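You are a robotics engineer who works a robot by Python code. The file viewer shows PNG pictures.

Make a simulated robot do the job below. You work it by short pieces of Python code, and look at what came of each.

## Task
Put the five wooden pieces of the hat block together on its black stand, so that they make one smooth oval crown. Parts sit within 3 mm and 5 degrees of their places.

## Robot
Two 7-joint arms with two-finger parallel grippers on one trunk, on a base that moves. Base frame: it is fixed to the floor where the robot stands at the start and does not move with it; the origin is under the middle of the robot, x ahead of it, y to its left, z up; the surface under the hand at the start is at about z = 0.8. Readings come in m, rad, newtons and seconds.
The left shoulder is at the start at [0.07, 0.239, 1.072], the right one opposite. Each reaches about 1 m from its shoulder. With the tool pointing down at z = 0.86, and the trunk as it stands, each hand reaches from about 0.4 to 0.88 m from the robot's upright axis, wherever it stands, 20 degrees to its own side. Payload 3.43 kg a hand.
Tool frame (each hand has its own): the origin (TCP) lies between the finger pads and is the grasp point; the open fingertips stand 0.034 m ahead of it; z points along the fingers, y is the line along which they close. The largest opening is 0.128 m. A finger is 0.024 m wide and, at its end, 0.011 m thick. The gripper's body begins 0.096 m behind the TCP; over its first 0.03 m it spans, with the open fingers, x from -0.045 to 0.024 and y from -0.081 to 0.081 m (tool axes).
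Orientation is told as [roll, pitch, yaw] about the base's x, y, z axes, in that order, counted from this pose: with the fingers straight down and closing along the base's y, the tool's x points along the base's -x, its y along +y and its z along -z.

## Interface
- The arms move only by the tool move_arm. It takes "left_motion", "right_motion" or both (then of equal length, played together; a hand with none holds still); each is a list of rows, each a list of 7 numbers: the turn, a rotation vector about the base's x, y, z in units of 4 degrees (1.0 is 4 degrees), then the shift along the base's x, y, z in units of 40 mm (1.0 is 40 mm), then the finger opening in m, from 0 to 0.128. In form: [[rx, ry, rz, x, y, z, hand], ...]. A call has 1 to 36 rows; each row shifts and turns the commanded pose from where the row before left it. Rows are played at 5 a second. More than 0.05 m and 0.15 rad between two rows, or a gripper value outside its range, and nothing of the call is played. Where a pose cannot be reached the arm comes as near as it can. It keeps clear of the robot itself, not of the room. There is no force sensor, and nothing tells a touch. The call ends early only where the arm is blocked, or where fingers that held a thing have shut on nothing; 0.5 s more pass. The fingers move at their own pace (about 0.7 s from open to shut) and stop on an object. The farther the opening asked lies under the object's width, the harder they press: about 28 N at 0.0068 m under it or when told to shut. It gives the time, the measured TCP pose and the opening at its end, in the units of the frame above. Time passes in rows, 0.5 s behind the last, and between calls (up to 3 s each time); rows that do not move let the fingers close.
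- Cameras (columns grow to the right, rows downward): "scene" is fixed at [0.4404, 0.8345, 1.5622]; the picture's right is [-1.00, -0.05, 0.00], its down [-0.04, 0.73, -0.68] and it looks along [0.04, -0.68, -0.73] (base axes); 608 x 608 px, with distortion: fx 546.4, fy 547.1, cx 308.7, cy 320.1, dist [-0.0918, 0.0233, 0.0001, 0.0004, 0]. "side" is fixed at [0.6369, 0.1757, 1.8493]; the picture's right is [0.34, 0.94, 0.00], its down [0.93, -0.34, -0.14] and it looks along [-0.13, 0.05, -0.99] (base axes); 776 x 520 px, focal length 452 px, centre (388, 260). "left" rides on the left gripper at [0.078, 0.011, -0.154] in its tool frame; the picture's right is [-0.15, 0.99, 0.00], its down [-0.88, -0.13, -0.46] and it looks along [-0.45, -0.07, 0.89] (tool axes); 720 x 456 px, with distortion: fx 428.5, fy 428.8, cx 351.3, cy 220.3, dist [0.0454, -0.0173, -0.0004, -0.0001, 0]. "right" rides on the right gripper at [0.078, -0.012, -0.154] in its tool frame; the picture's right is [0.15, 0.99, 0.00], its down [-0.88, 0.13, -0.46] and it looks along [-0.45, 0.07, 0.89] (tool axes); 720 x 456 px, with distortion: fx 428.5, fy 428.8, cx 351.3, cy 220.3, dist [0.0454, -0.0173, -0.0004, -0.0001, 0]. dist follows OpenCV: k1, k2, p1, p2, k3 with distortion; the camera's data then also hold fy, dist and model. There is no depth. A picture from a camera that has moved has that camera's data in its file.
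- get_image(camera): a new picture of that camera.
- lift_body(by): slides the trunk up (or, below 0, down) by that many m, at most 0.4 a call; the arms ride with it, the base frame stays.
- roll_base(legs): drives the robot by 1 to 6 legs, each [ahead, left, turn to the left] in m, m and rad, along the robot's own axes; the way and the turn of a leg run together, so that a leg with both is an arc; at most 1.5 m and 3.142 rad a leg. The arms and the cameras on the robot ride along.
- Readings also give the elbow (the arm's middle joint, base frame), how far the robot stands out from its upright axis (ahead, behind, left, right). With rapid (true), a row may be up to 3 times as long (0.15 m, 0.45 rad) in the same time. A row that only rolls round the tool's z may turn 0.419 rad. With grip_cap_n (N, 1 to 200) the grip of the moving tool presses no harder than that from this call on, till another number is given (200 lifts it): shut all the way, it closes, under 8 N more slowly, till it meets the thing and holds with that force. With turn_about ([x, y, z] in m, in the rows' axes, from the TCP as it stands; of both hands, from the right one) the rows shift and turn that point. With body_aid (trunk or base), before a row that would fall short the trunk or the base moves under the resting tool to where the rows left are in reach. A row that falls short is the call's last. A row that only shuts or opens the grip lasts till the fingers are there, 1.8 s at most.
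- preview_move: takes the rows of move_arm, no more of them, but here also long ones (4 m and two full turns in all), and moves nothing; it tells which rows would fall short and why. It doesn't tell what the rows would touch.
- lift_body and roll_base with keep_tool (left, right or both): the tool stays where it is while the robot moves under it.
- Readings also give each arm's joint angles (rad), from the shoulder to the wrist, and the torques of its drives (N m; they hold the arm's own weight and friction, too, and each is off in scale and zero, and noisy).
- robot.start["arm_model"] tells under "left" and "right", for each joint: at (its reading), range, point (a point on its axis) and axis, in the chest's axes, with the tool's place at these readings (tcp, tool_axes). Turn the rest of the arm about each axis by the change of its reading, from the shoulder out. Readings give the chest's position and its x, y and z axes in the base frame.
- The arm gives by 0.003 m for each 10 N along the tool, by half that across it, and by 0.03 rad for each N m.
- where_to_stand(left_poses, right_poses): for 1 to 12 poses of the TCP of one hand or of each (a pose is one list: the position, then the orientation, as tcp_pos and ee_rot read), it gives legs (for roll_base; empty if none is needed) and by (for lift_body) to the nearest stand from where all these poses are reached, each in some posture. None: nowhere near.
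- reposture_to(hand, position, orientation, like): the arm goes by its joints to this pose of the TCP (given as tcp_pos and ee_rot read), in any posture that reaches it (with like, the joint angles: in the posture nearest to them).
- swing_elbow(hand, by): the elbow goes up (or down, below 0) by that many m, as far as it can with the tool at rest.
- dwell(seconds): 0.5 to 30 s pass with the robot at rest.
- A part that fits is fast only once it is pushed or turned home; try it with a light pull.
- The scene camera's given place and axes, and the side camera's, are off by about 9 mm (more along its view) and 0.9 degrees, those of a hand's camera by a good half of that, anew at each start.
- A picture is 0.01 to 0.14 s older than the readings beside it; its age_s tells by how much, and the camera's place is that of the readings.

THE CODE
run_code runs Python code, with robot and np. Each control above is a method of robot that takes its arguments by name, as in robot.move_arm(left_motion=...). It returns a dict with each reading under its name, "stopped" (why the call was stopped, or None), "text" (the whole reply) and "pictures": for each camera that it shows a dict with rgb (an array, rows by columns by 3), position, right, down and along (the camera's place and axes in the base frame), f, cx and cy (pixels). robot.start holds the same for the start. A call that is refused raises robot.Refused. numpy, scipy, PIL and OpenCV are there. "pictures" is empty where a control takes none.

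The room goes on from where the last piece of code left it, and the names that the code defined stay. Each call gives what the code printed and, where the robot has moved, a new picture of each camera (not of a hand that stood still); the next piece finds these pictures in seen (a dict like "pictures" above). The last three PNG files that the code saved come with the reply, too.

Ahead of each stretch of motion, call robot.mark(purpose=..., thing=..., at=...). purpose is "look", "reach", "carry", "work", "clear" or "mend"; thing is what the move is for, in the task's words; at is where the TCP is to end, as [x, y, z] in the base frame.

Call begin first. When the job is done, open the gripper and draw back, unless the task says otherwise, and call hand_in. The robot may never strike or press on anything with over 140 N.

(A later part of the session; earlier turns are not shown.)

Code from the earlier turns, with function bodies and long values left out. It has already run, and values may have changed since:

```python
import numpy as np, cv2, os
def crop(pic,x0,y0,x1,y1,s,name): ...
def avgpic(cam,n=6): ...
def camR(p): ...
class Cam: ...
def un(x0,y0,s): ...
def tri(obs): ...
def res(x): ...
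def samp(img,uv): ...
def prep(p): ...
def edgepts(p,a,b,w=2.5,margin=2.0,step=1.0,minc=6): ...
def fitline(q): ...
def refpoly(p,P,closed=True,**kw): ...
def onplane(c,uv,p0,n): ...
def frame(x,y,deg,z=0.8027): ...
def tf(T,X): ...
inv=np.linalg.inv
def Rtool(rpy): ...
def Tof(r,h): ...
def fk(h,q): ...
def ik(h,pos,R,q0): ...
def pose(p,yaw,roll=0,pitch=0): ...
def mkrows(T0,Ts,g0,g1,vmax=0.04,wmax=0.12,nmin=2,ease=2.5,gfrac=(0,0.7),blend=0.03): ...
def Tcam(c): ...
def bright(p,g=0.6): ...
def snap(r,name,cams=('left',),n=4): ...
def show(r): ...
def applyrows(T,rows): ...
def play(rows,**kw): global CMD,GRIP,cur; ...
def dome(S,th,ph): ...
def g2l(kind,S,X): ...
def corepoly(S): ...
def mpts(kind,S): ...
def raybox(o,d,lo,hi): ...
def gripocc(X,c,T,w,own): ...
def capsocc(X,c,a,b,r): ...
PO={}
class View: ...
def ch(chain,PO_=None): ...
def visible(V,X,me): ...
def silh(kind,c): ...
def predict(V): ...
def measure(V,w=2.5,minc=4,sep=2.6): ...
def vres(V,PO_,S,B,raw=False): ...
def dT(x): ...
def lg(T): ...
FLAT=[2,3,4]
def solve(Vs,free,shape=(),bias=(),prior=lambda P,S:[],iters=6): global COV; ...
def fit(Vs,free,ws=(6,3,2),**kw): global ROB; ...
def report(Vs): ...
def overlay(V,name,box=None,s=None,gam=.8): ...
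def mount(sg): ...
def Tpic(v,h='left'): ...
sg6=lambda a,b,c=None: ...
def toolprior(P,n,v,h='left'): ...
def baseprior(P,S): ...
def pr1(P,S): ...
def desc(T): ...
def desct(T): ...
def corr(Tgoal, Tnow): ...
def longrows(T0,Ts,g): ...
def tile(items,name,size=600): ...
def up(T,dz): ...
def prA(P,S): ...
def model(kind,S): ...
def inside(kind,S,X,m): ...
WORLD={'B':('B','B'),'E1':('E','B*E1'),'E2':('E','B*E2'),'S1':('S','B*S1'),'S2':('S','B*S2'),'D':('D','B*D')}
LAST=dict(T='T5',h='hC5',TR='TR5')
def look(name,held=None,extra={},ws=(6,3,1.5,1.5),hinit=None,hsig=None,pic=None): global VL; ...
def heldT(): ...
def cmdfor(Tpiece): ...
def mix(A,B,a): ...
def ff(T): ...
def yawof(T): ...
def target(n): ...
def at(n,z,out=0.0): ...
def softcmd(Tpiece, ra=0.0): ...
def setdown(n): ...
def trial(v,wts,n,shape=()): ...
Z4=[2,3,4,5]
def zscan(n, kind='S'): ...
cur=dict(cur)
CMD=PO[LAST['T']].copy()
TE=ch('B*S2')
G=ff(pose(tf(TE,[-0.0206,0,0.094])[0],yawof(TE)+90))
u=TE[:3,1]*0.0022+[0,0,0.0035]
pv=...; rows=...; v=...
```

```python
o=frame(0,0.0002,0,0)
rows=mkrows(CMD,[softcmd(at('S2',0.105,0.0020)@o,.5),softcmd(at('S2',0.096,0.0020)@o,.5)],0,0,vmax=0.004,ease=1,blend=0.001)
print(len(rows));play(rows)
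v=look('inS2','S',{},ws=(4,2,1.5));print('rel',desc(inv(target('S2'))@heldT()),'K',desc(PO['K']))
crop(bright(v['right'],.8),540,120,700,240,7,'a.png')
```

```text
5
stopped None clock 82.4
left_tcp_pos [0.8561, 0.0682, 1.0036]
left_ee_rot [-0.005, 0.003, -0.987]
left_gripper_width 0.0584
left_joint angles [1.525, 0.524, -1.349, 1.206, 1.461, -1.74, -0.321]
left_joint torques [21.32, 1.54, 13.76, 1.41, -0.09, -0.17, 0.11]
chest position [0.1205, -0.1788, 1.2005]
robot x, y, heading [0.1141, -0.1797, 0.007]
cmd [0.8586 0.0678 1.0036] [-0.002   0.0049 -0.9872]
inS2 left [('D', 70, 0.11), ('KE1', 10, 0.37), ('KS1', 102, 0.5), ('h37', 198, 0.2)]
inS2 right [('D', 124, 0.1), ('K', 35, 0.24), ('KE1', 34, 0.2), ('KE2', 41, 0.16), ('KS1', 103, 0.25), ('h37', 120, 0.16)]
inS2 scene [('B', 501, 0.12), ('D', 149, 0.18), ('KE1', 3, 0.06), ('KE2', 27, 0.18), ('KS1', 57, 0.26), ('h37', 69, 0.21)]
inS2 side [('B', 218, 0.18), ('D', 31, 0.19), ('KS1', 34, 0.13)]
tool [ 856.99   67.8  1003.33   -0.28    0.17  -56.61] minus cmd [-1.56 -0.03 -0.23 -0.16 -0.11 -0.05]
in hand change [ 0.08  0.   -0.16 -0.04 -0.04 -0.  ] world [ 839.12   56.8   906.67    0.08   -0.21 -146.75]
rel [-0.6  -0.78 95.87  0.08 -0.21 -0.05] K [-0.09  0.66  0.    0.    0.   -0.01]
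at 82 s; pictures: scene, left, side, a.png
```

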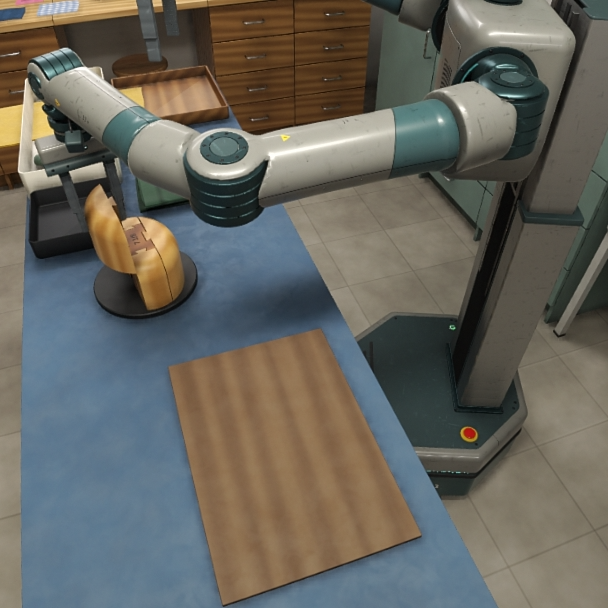

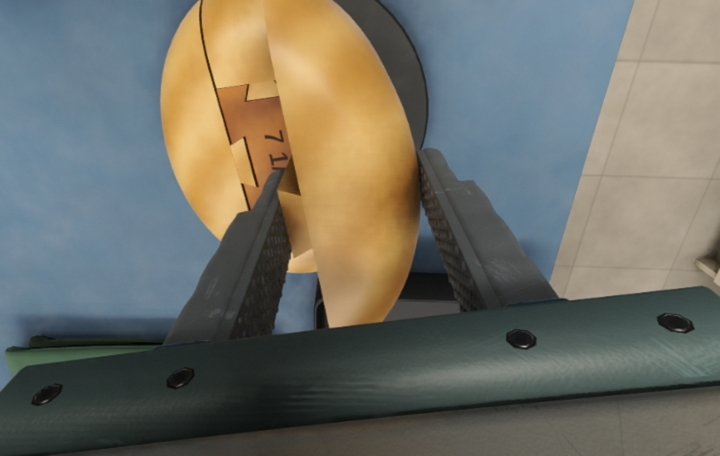

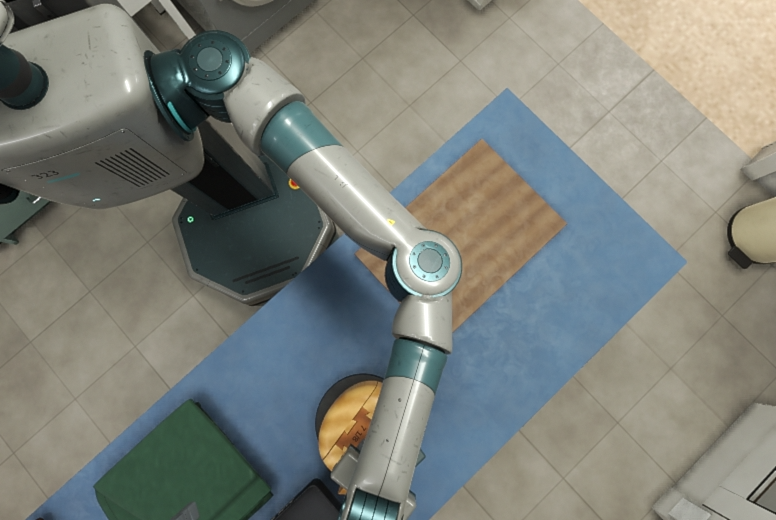

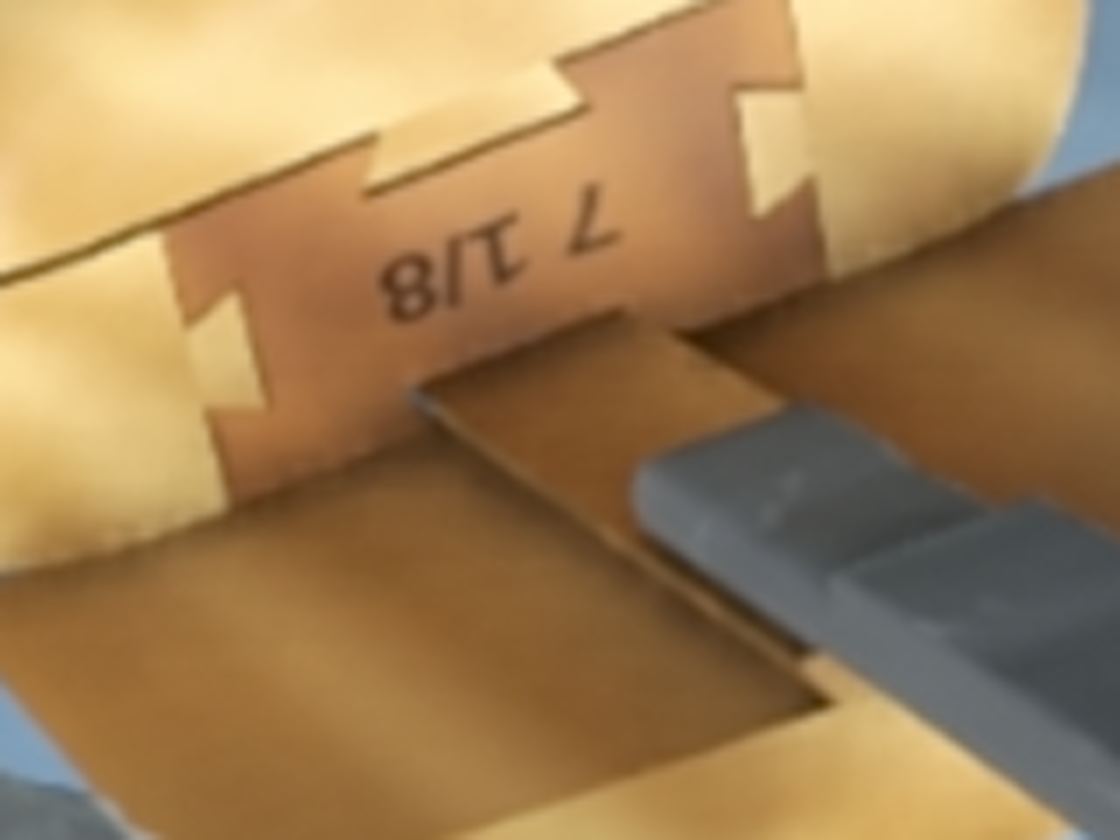

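```python
o=frame(0,-0.0002,0,0)
rows=mkrows(CMD,[softcmd(at('S2',0.089,0.0005)@o,.4),softcmd(at('S2',0.0422,0.0004)@o,.5)],0,0,vmax=0.011,ease=3,blend=0.002)
print(len(rows));play(rows)
v=look('midS2','S',{},ws=(4,2,1.5));print('rel',desc(inv(target('S2'))@heldT()))
crop(bright(v['right'],.8),480,30,720,260,5,'a.png')
```

```text
8
stopped None clock 84.3
left_tcp_pos [0.8567, 0.0669, 0.9496]
left_ee_rot [0.003, 0.003, -0.985]
left_gripper_width 0.0584
left_joint angles [1.477, 0.529, -1.403, 1.216, 1.443, -1.656, -0.314]
left_joint torques [21.59, 0.83, 13.64, 0.81, -0.14, 0.15, 0.06]
chest position [0.1198, -0.1793, 1.1955]
robot x, y, heading [0.114, -0.1796, 0.007]
cmd [0.8586 0.0671 0.9499] [-0.0002  0.0056 -0.9868]
midS2 left [('D', 59, 0.21), ('K', 16, 0.68), ('KE1', 18, 0.37), ('KS1', 109, 1.66), ('h38', 190, 0.2)]
midS2 right [('D', 124, 0.1), ('K', 14, 0.31), ('KE1', 40, 0.15), ('KE2', 44, 0.15), ('KS1', 99, 0.23), ('h38', 99, 0.17)]
midS2 scene [('B', 501, 0.12), ('D', 145, 0.15), ('KE2', 17, 0.19), ('KS1', 58, 0.26), ('h38', 71, 0.16)]
midS2 side [('B', 225, 0.2), ('D', 31, 0.18), ('KS1', 33, 0.12)]
tool [856.85  66.66 949.6    0.24   0.31 -56.53] minus cmd [-1.74 -0.42 -0.33  0.25 -0.01  0.01]
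in hand change [ 0.06 -0.02 -0.02 -0.02 -0.04  0.  ] world [ 839.54   56.31  852.73   -0.08    0.27 -146.67]
rel [-0.68 -0.14 41.93 -0.08  0.27  0.03]
at 84 s; pictures: scene, left, side, a.png
```

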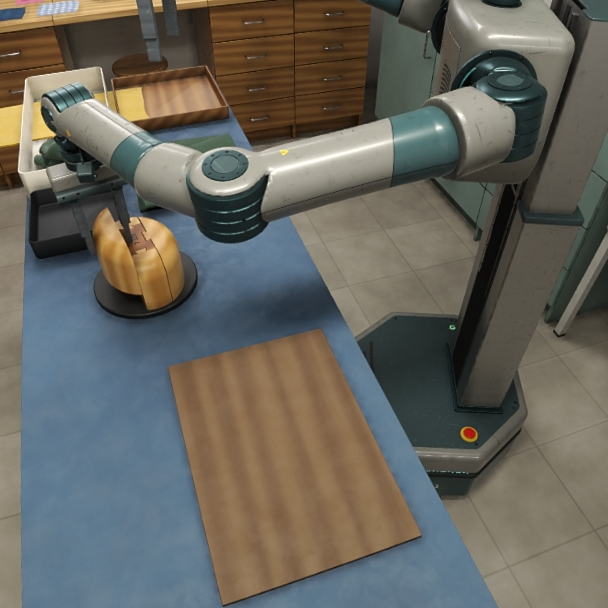

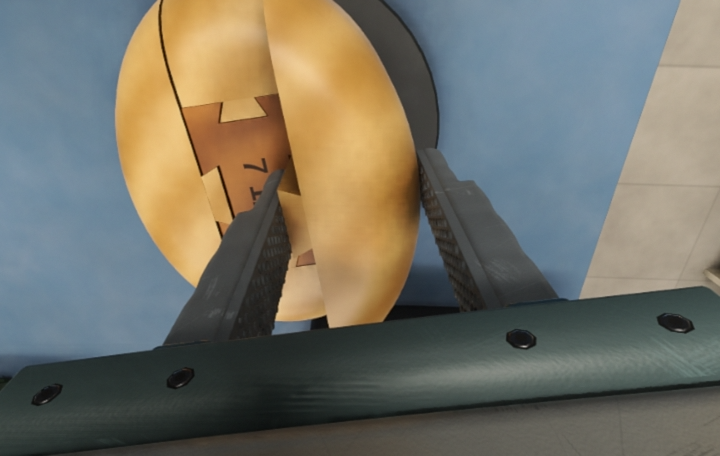

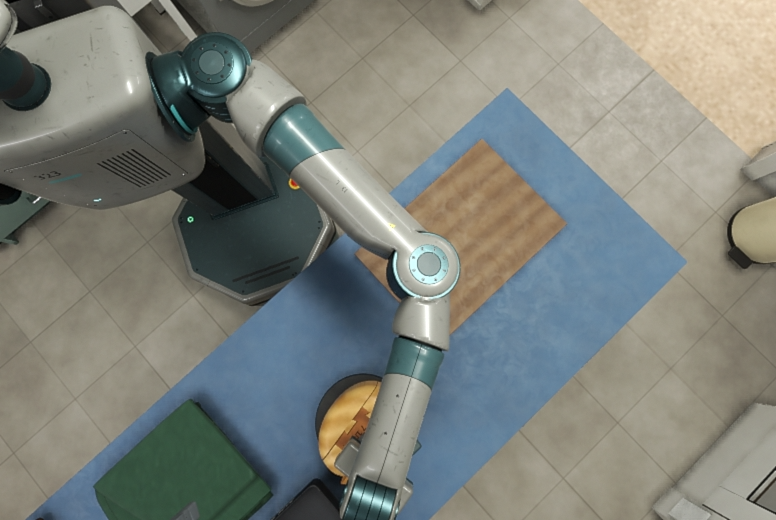

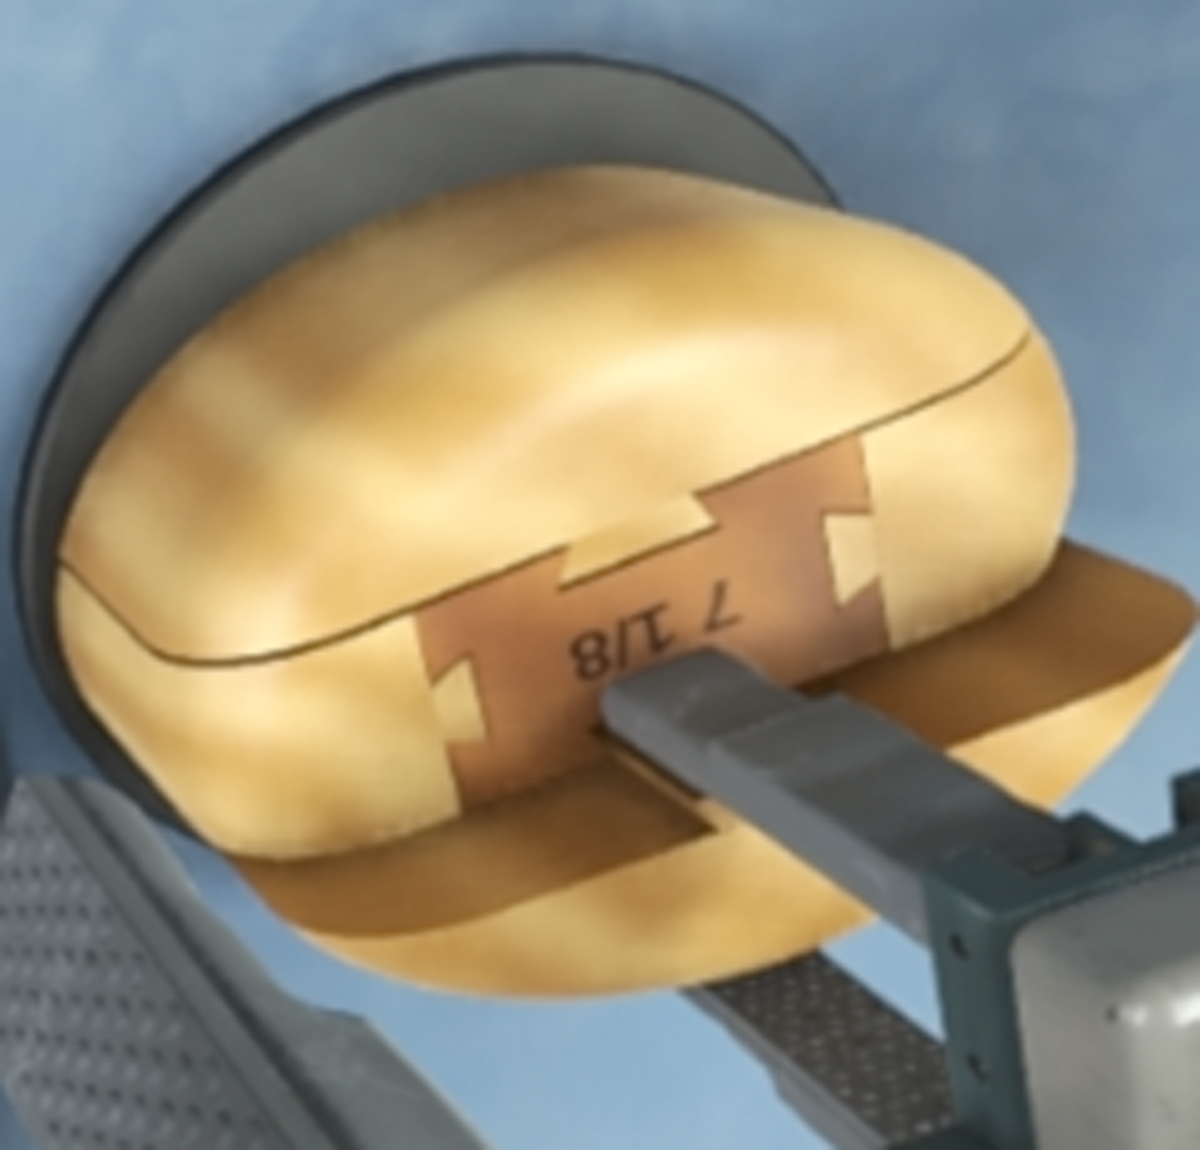

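```python
robot.mark(purpose='work',thing='second side piece of the hat block',at=[0.857,0.067,0.948])
play([[0,0,0,0,0,0,0.052]]*4+[[0,0,0,0,0,0,0.063]],grip_cap_n=1)
z=zscan('S2')
PO['KS2']=inv(ch('B*D'))@at('S2',z if z>0.003 else 0,0.0008);WORLD['KS2']=('S','B*D*KS2');PO['KS1']=frame(-0.0005,0.0278,-90.2,0)
v=look('homeS2',None,{'K':FLAT,'KE1':FLAT,'KE2':FLAT,'KS1':Z4,'KS2':Z4},ws=(4,2,1.5,1.2),pic=tf(ch('B*D'),[0,0,.07]))
for k in('K','KE1','KE2','KS1','KS2'): print(k,desc(PO[k]))
```

```text
stopped None clock 85.9
left_tcp_pos [0.8562, 0.067, 0.95]
left_ee_rot [0.001, 0.003, -0.985]
left_gripper_width 0.0626
left_joint angles [1.475, 0.529, -1.401, 1.215, 1.445, -1.656, -0.316]
left_joint torques [19.9, 0.98, 12.3, 0.75, -0.1, 0.13, 0.03]
chest position [0.1189, -0.1797, 1.1955]
robot x, y, heading [0.114, -0.1797, 0.007]
cmd [0.8586 0.0671 0.9499] [-0.0002  0.0056 -0.9868]
[(0, 88), (2, 87), (4, 67), (6, 46), (8, 35), (10, 29), (12, 27), (14, 25), (16, 23), (18, 23), (20, 24), (22, 25), (24, 26), (26, 28), (28, 29), (30, 29), (32, 25), (34, 25), (36, 26), (38, 27), (40, 29), (42, 31), (44, 31), (46, 32), (48, 35), (50, 35)]
homeS2 left [('D', 68, 0.12), ('K', 17, 0.54), ('KE1', 45, 0.23), ('KE2', 64, 0.2), ('KS1', 107, 0.23), ('KS2', 197, 0.33)]
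homeS2 right [('D', 121, 0.09), ('K', 2, 2.1), ('KE1', 44, 0.12), ('KE2', 25, 0.14), ('KS1', 126, 0.28), ('KS2', 87, 0.3)]
homeS2 scene [('B', 501, 0.12), ('D', 102, 0.15), ('K', 32, 0.36), ('KE1', 14, 0.33), ('KS1', 57, 0.45), ('KS2', 62, 0.22)]
homeS2 side [('B', 224, 0.2), ('D', 31, 0.19), ('KS1', 34, 0.09)]
tool [856.42  66.94 950.12   0.11   0.28 -56.54] minus cmd [-2.17 -0.14  0.19  0.12 -0.04  0.  ]
K [108.45   0.04   0.     0.     0.    -0.  ]
KE1 [-45.6    0.36  -0.06   0.     0.    -0.47]
KE2 [  45.05    0.29    0.24    0.      0.   -179.81]
KS1 [ -0.29  27.69  -0.17   0.     0.   -90.  ]
KS2 [ -0.64 -25.92   0.38   0.     0.    90.31]
at 86 s; pictures: scene, left, side, a.png
```

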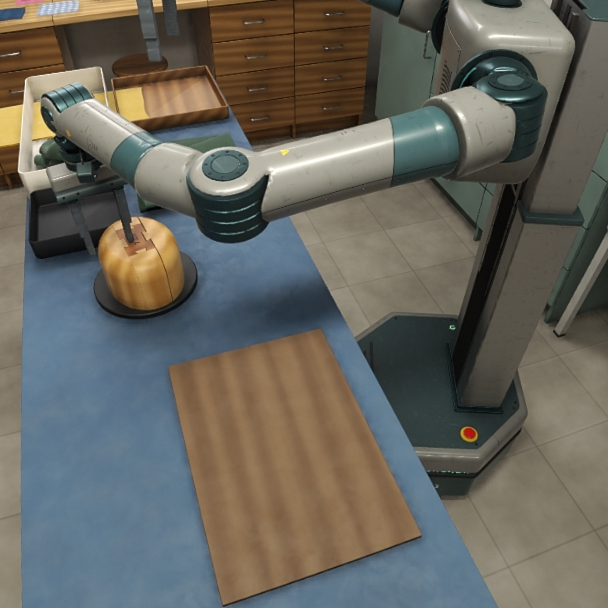

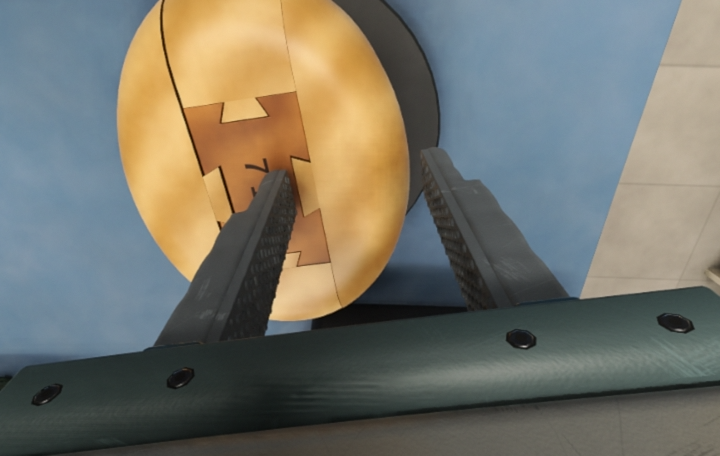

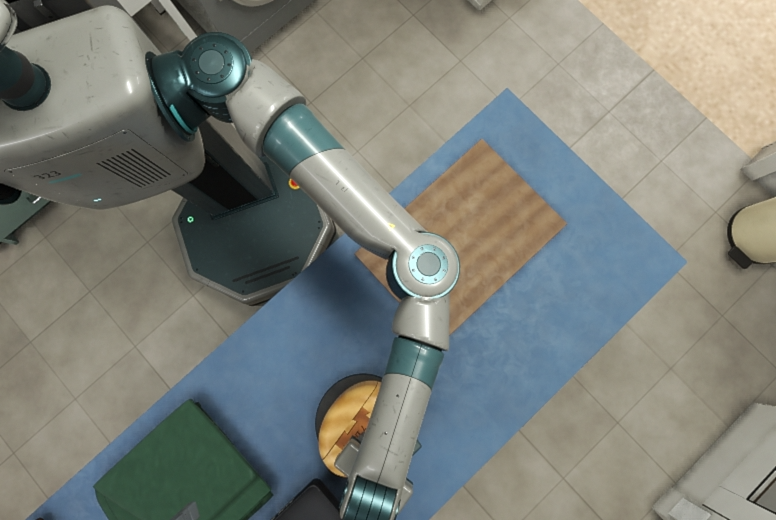

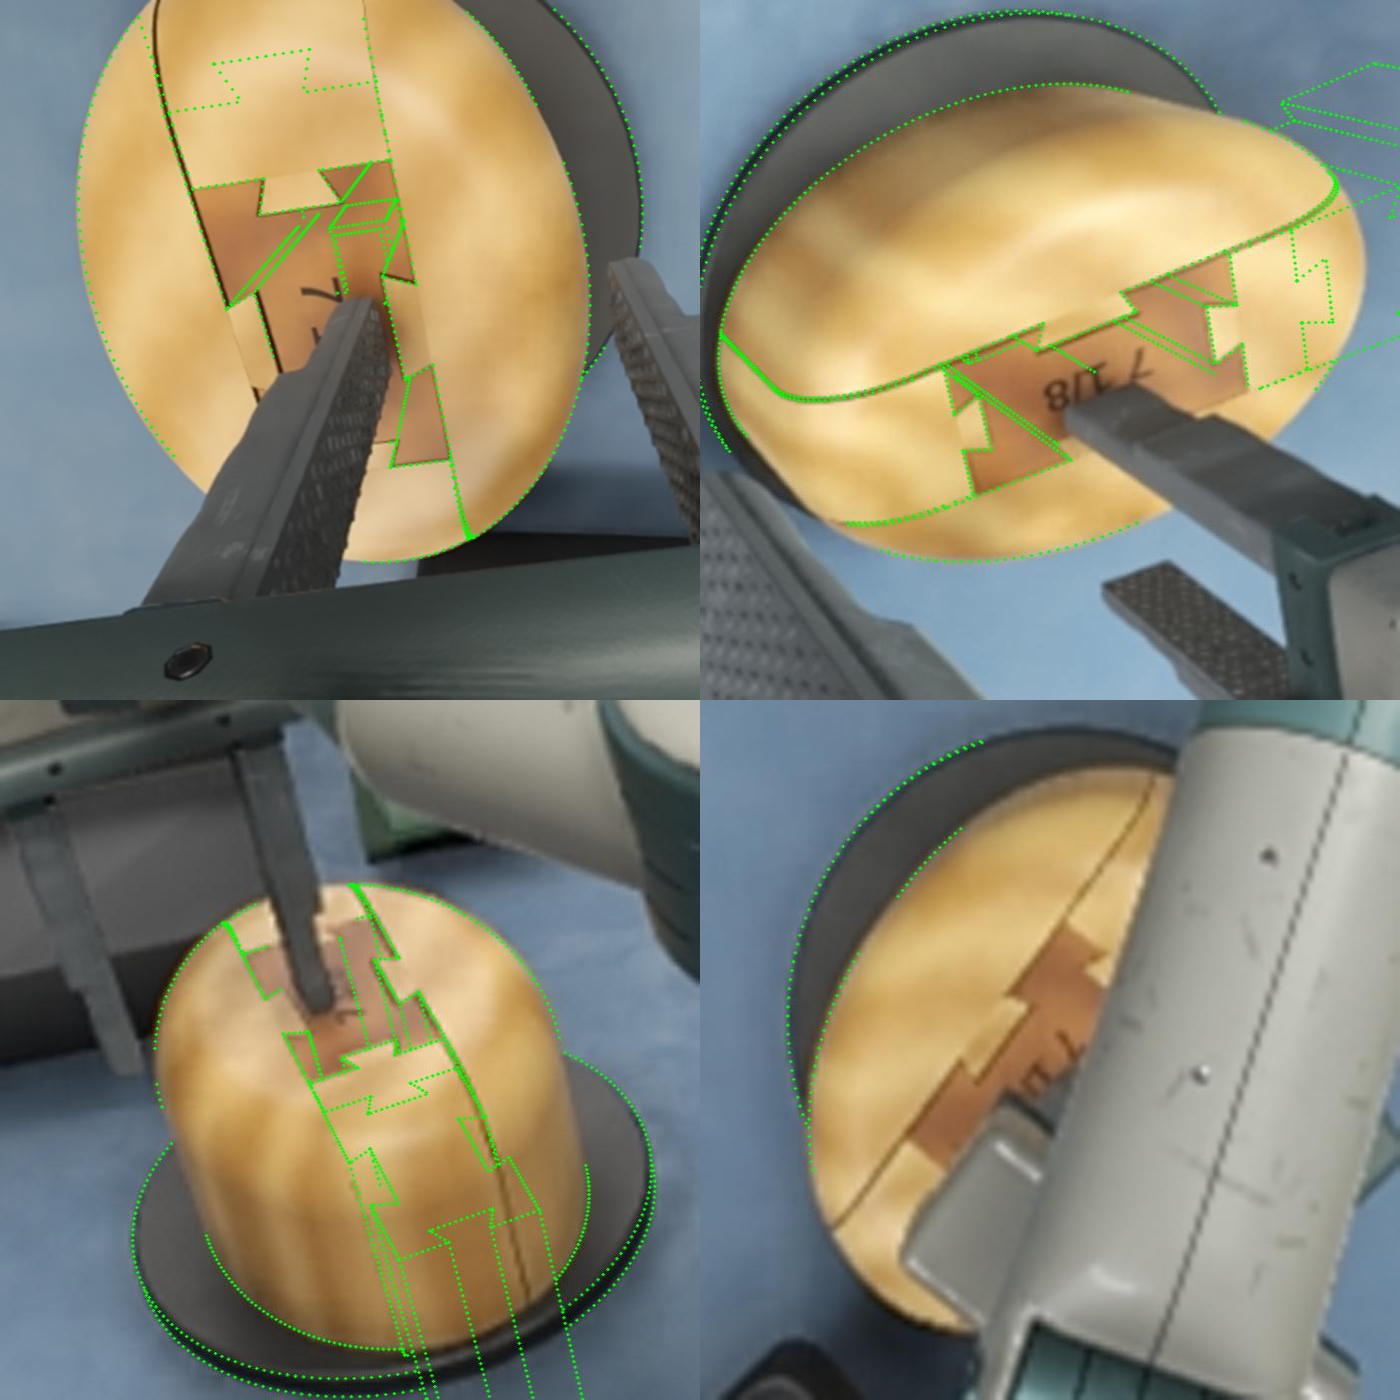

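```python
PO['K']=frame(-0.0003,0.0005,0,0)
u=-target('S2')[:3,0]/0.04
robot.mark(purpose='work',thing='second side piece of the hat block',at=[0.880,0.082,0.946])
play([[0,0,0,*(u*a+[0,0,b/.04]).tolist(),0.063] for a,b in((0.007,0.003),(0.014,0.0005),(0.007,-0.002),(0,-0.004),(0,-0.003))],grip_cap_n=200)
v=look('pressS2',None,{},ws=(4,2,1.5))
robot.mark(purpose='clear',thing='hat block',at=[0.68,0.27,1.05])
rows=mkrows(CMD,[up(CMD,0.06),pose([0.68,0.27,1.05],-56.5)],0.063,0.128,vmax=0.042,blend=0.03,gfrac=(0.2,0.8))
play(rows)
v=look('final',None,{'KS1':Z4,'KS2':Z4},ws=(3,1.5,1.2))
for k in('K','KE1','KE2','KS1','KS2'): print(k,desc(PO[k]))
crop(v['scene'],80,200,215,330,8,'a.png');crop(v['right'],470,30,720,250,5,'b.png');crop(v['side'],300,360,425,490,8,'c.png')
```

```text
stopped None clock 87.0
left_tcp_pos [0.8813, 0.0822, 0.9476]
left_ee_rot [0.002, 0.005, -0.988]
left_gripper_width 0.0626
left_joint angles [1.48, 0.49, -1.398, 1.072, 1.433, -1.646, -0.421]
left_joint torques [18.44, 0.06, 9.89, 0.71, -0.1, 0.24, 0.03]
chest position [0.1187, -0.1797, 1.1956]
robot x, y, heading [0.1141, -0.1796, 0.007]
cmd [0.882  0.0825 0.9444] [-0.0002  0.0056 -0.9868]
pressS2 left [('D', 79, 0.14), ('K', 40, 0.25), ('KE1', 6, 0.33), ('KE2', 25, 0.09), ('KS1', 102, 0.24), ('KS2', 144, 0.48)]
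pressS2 right [('D', 120, 0.09), ('KE1', 22, 0.28), ('KE2', 32, 0.48), ('KS1', 102, 0.3), ('KS2', 75, 0.25)]
pressS2 scene [('B', 501, 0.12), ('D', 148, 0.18), ('KE1', 11, 0.43), ('KE2', 14, 0.09), ('KS1', 59, 0.45), ('KS2', 50, 0.18)]
pressS2 side [('B', 222, 0.19), ('D', 31, 0.18), ('KE1', 4, 0.22), ('KS1', 44, 0.11)]
tool [880.93  82.51 948.31   0.09   0.27 -56.61] minus cmd [-1.06  0.05  3.88  0.1  -0.05 -0.07]
stopped None clock 89.8
left_tcp_pos [0.6799, 0.271, 1.0519]
left_ee_rot [0.007, -0.002, -0.986]
left_gripper_width 0.1278
left_joint angles [1.536, 1.131, -1.269, 1.766, 1.6, -1.834, -0.354]
left_joint torques [13.08, 0.96, 13.0, 0.0, -0.01, 0.0, 0.1]
chest position [0.1177, -0.1786, 1.1969]
robot x, y, heading [0.114, -0.1797, 0.007]
cmd [0.68 0.27 1.05] [ 0.      0.     -0.9861]
final left [('B', 211, 0.22), ('D', 207, 0.11), ('KE2', 22, 0.37), ('KS1', 32, 0.09), ('KS2', 37, 0.2)]
final right [('D', 124, 0.09), ('KE1', 21, 0.31), ('KE2', 31, 0.49), ('KS1', 102, 0.21), ('KS2', 133, 0.28)]
final scene [('B', 501, 0.12), ('D', 141, 0.15), ('KE2', 14, 0.08), ('KS1', 34, 0.24), ('KS2', 10, 0.34)]
final side [('B', 126, 0.21), ('D', 76, 0.13), ('KE1', 14, 0.2), ('KE2', 13, 0.06), ('KS1', 59, 0.13), ('KS2', 65, 0.37)]
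tool [ 679.6   270.61 1051.24    0.37   -0.01  -56.57] minus cmd [-0.4   0.61  1.24  0.37 -0.01 -0.07]
K [-0.3  0.5  0.   0.   0.   0. ]
KE1 [-45.6    0.36  -0.06   0.     0.    -0.47]
KE2 [  45.05    0.29    0.24    0.      0.   -179.81]
KS1 [  0.17  27.38   0.24   0.     0.   -90.48]
KS2 [ -1.75 -25.64   1.07   0.     0.    88.7 ]
at 90 s; pictures: scene, left, side, a.png, b.png, c.png
```

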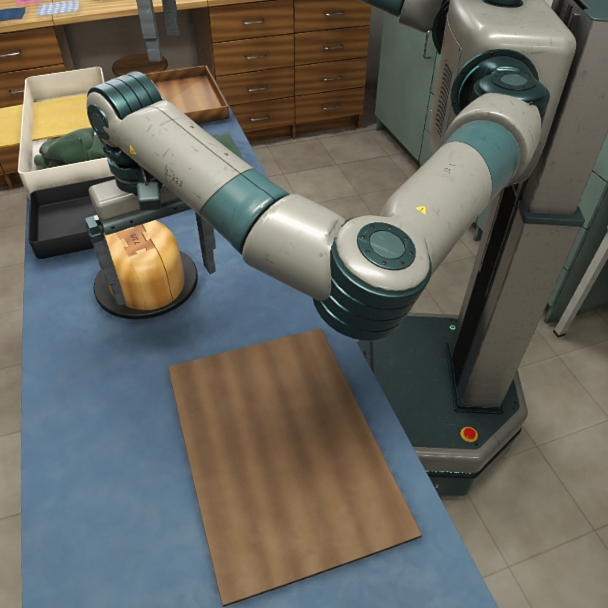

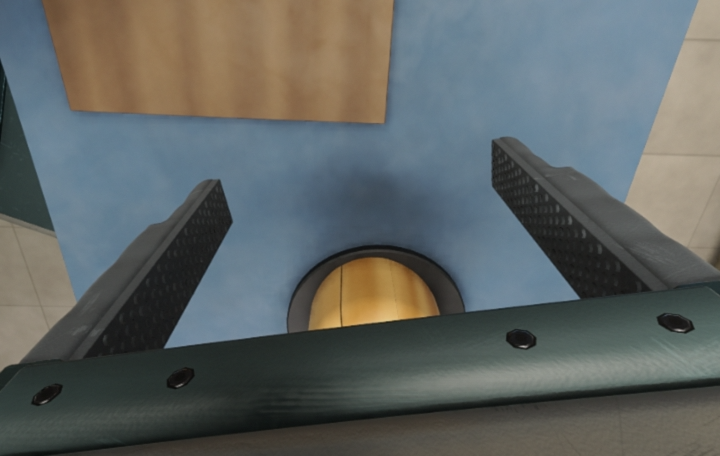

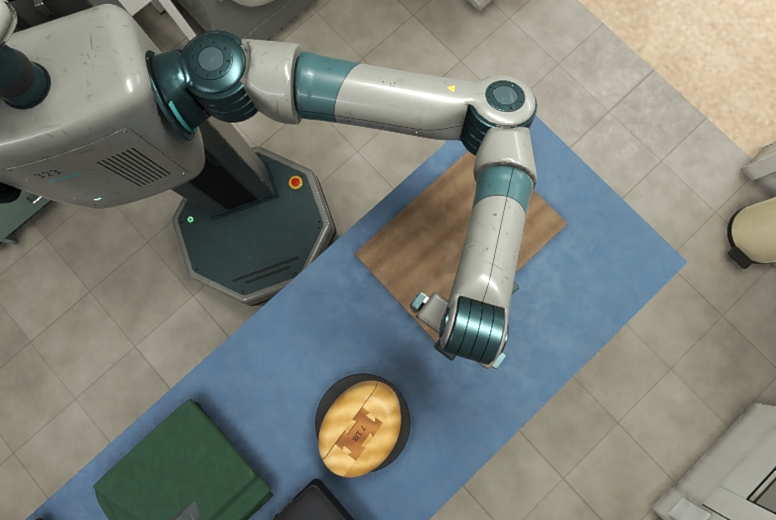

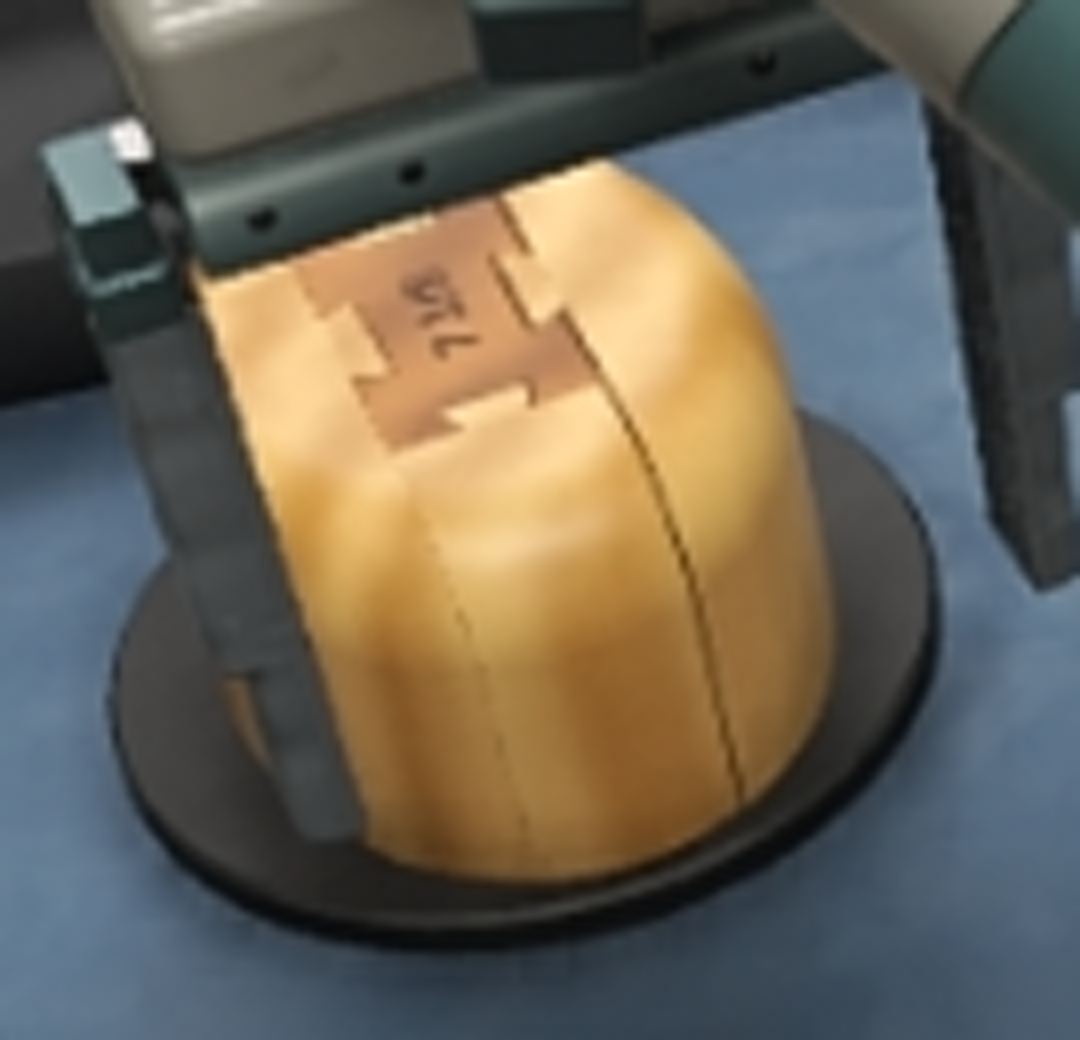

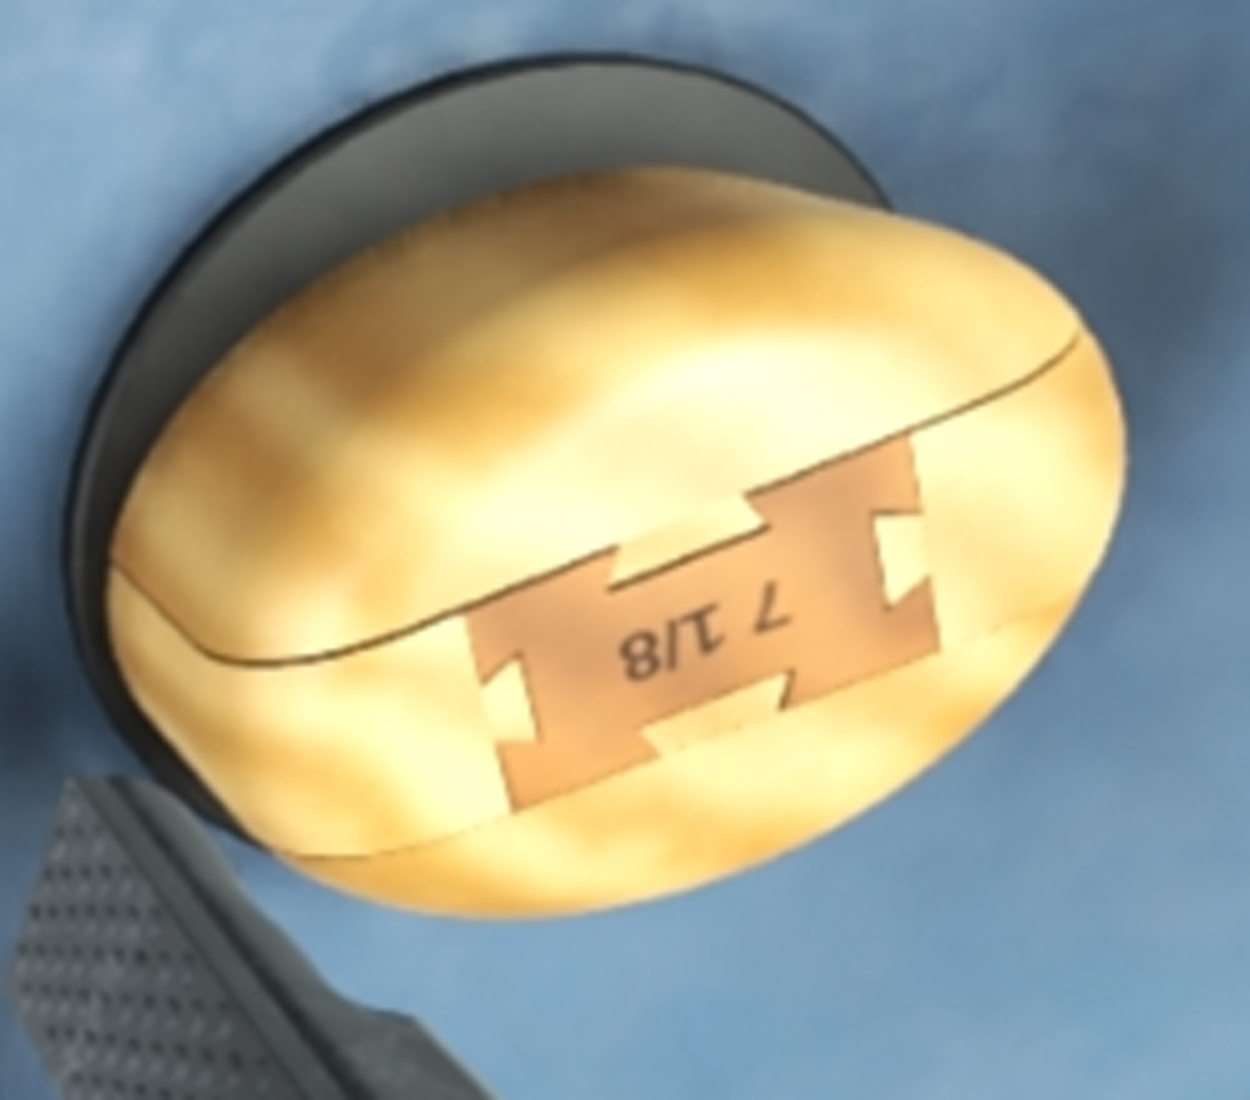

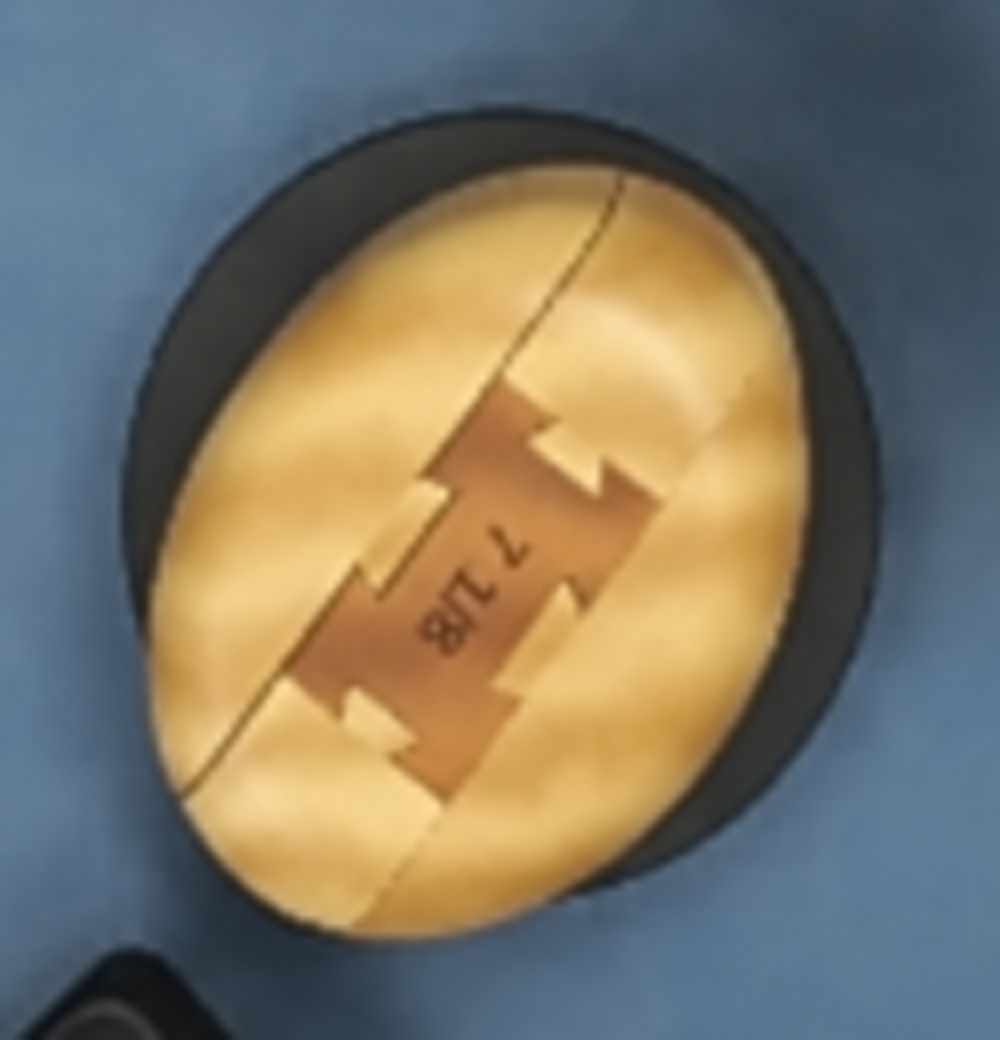

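Request:
hand_in()

```text
Handed in.
```

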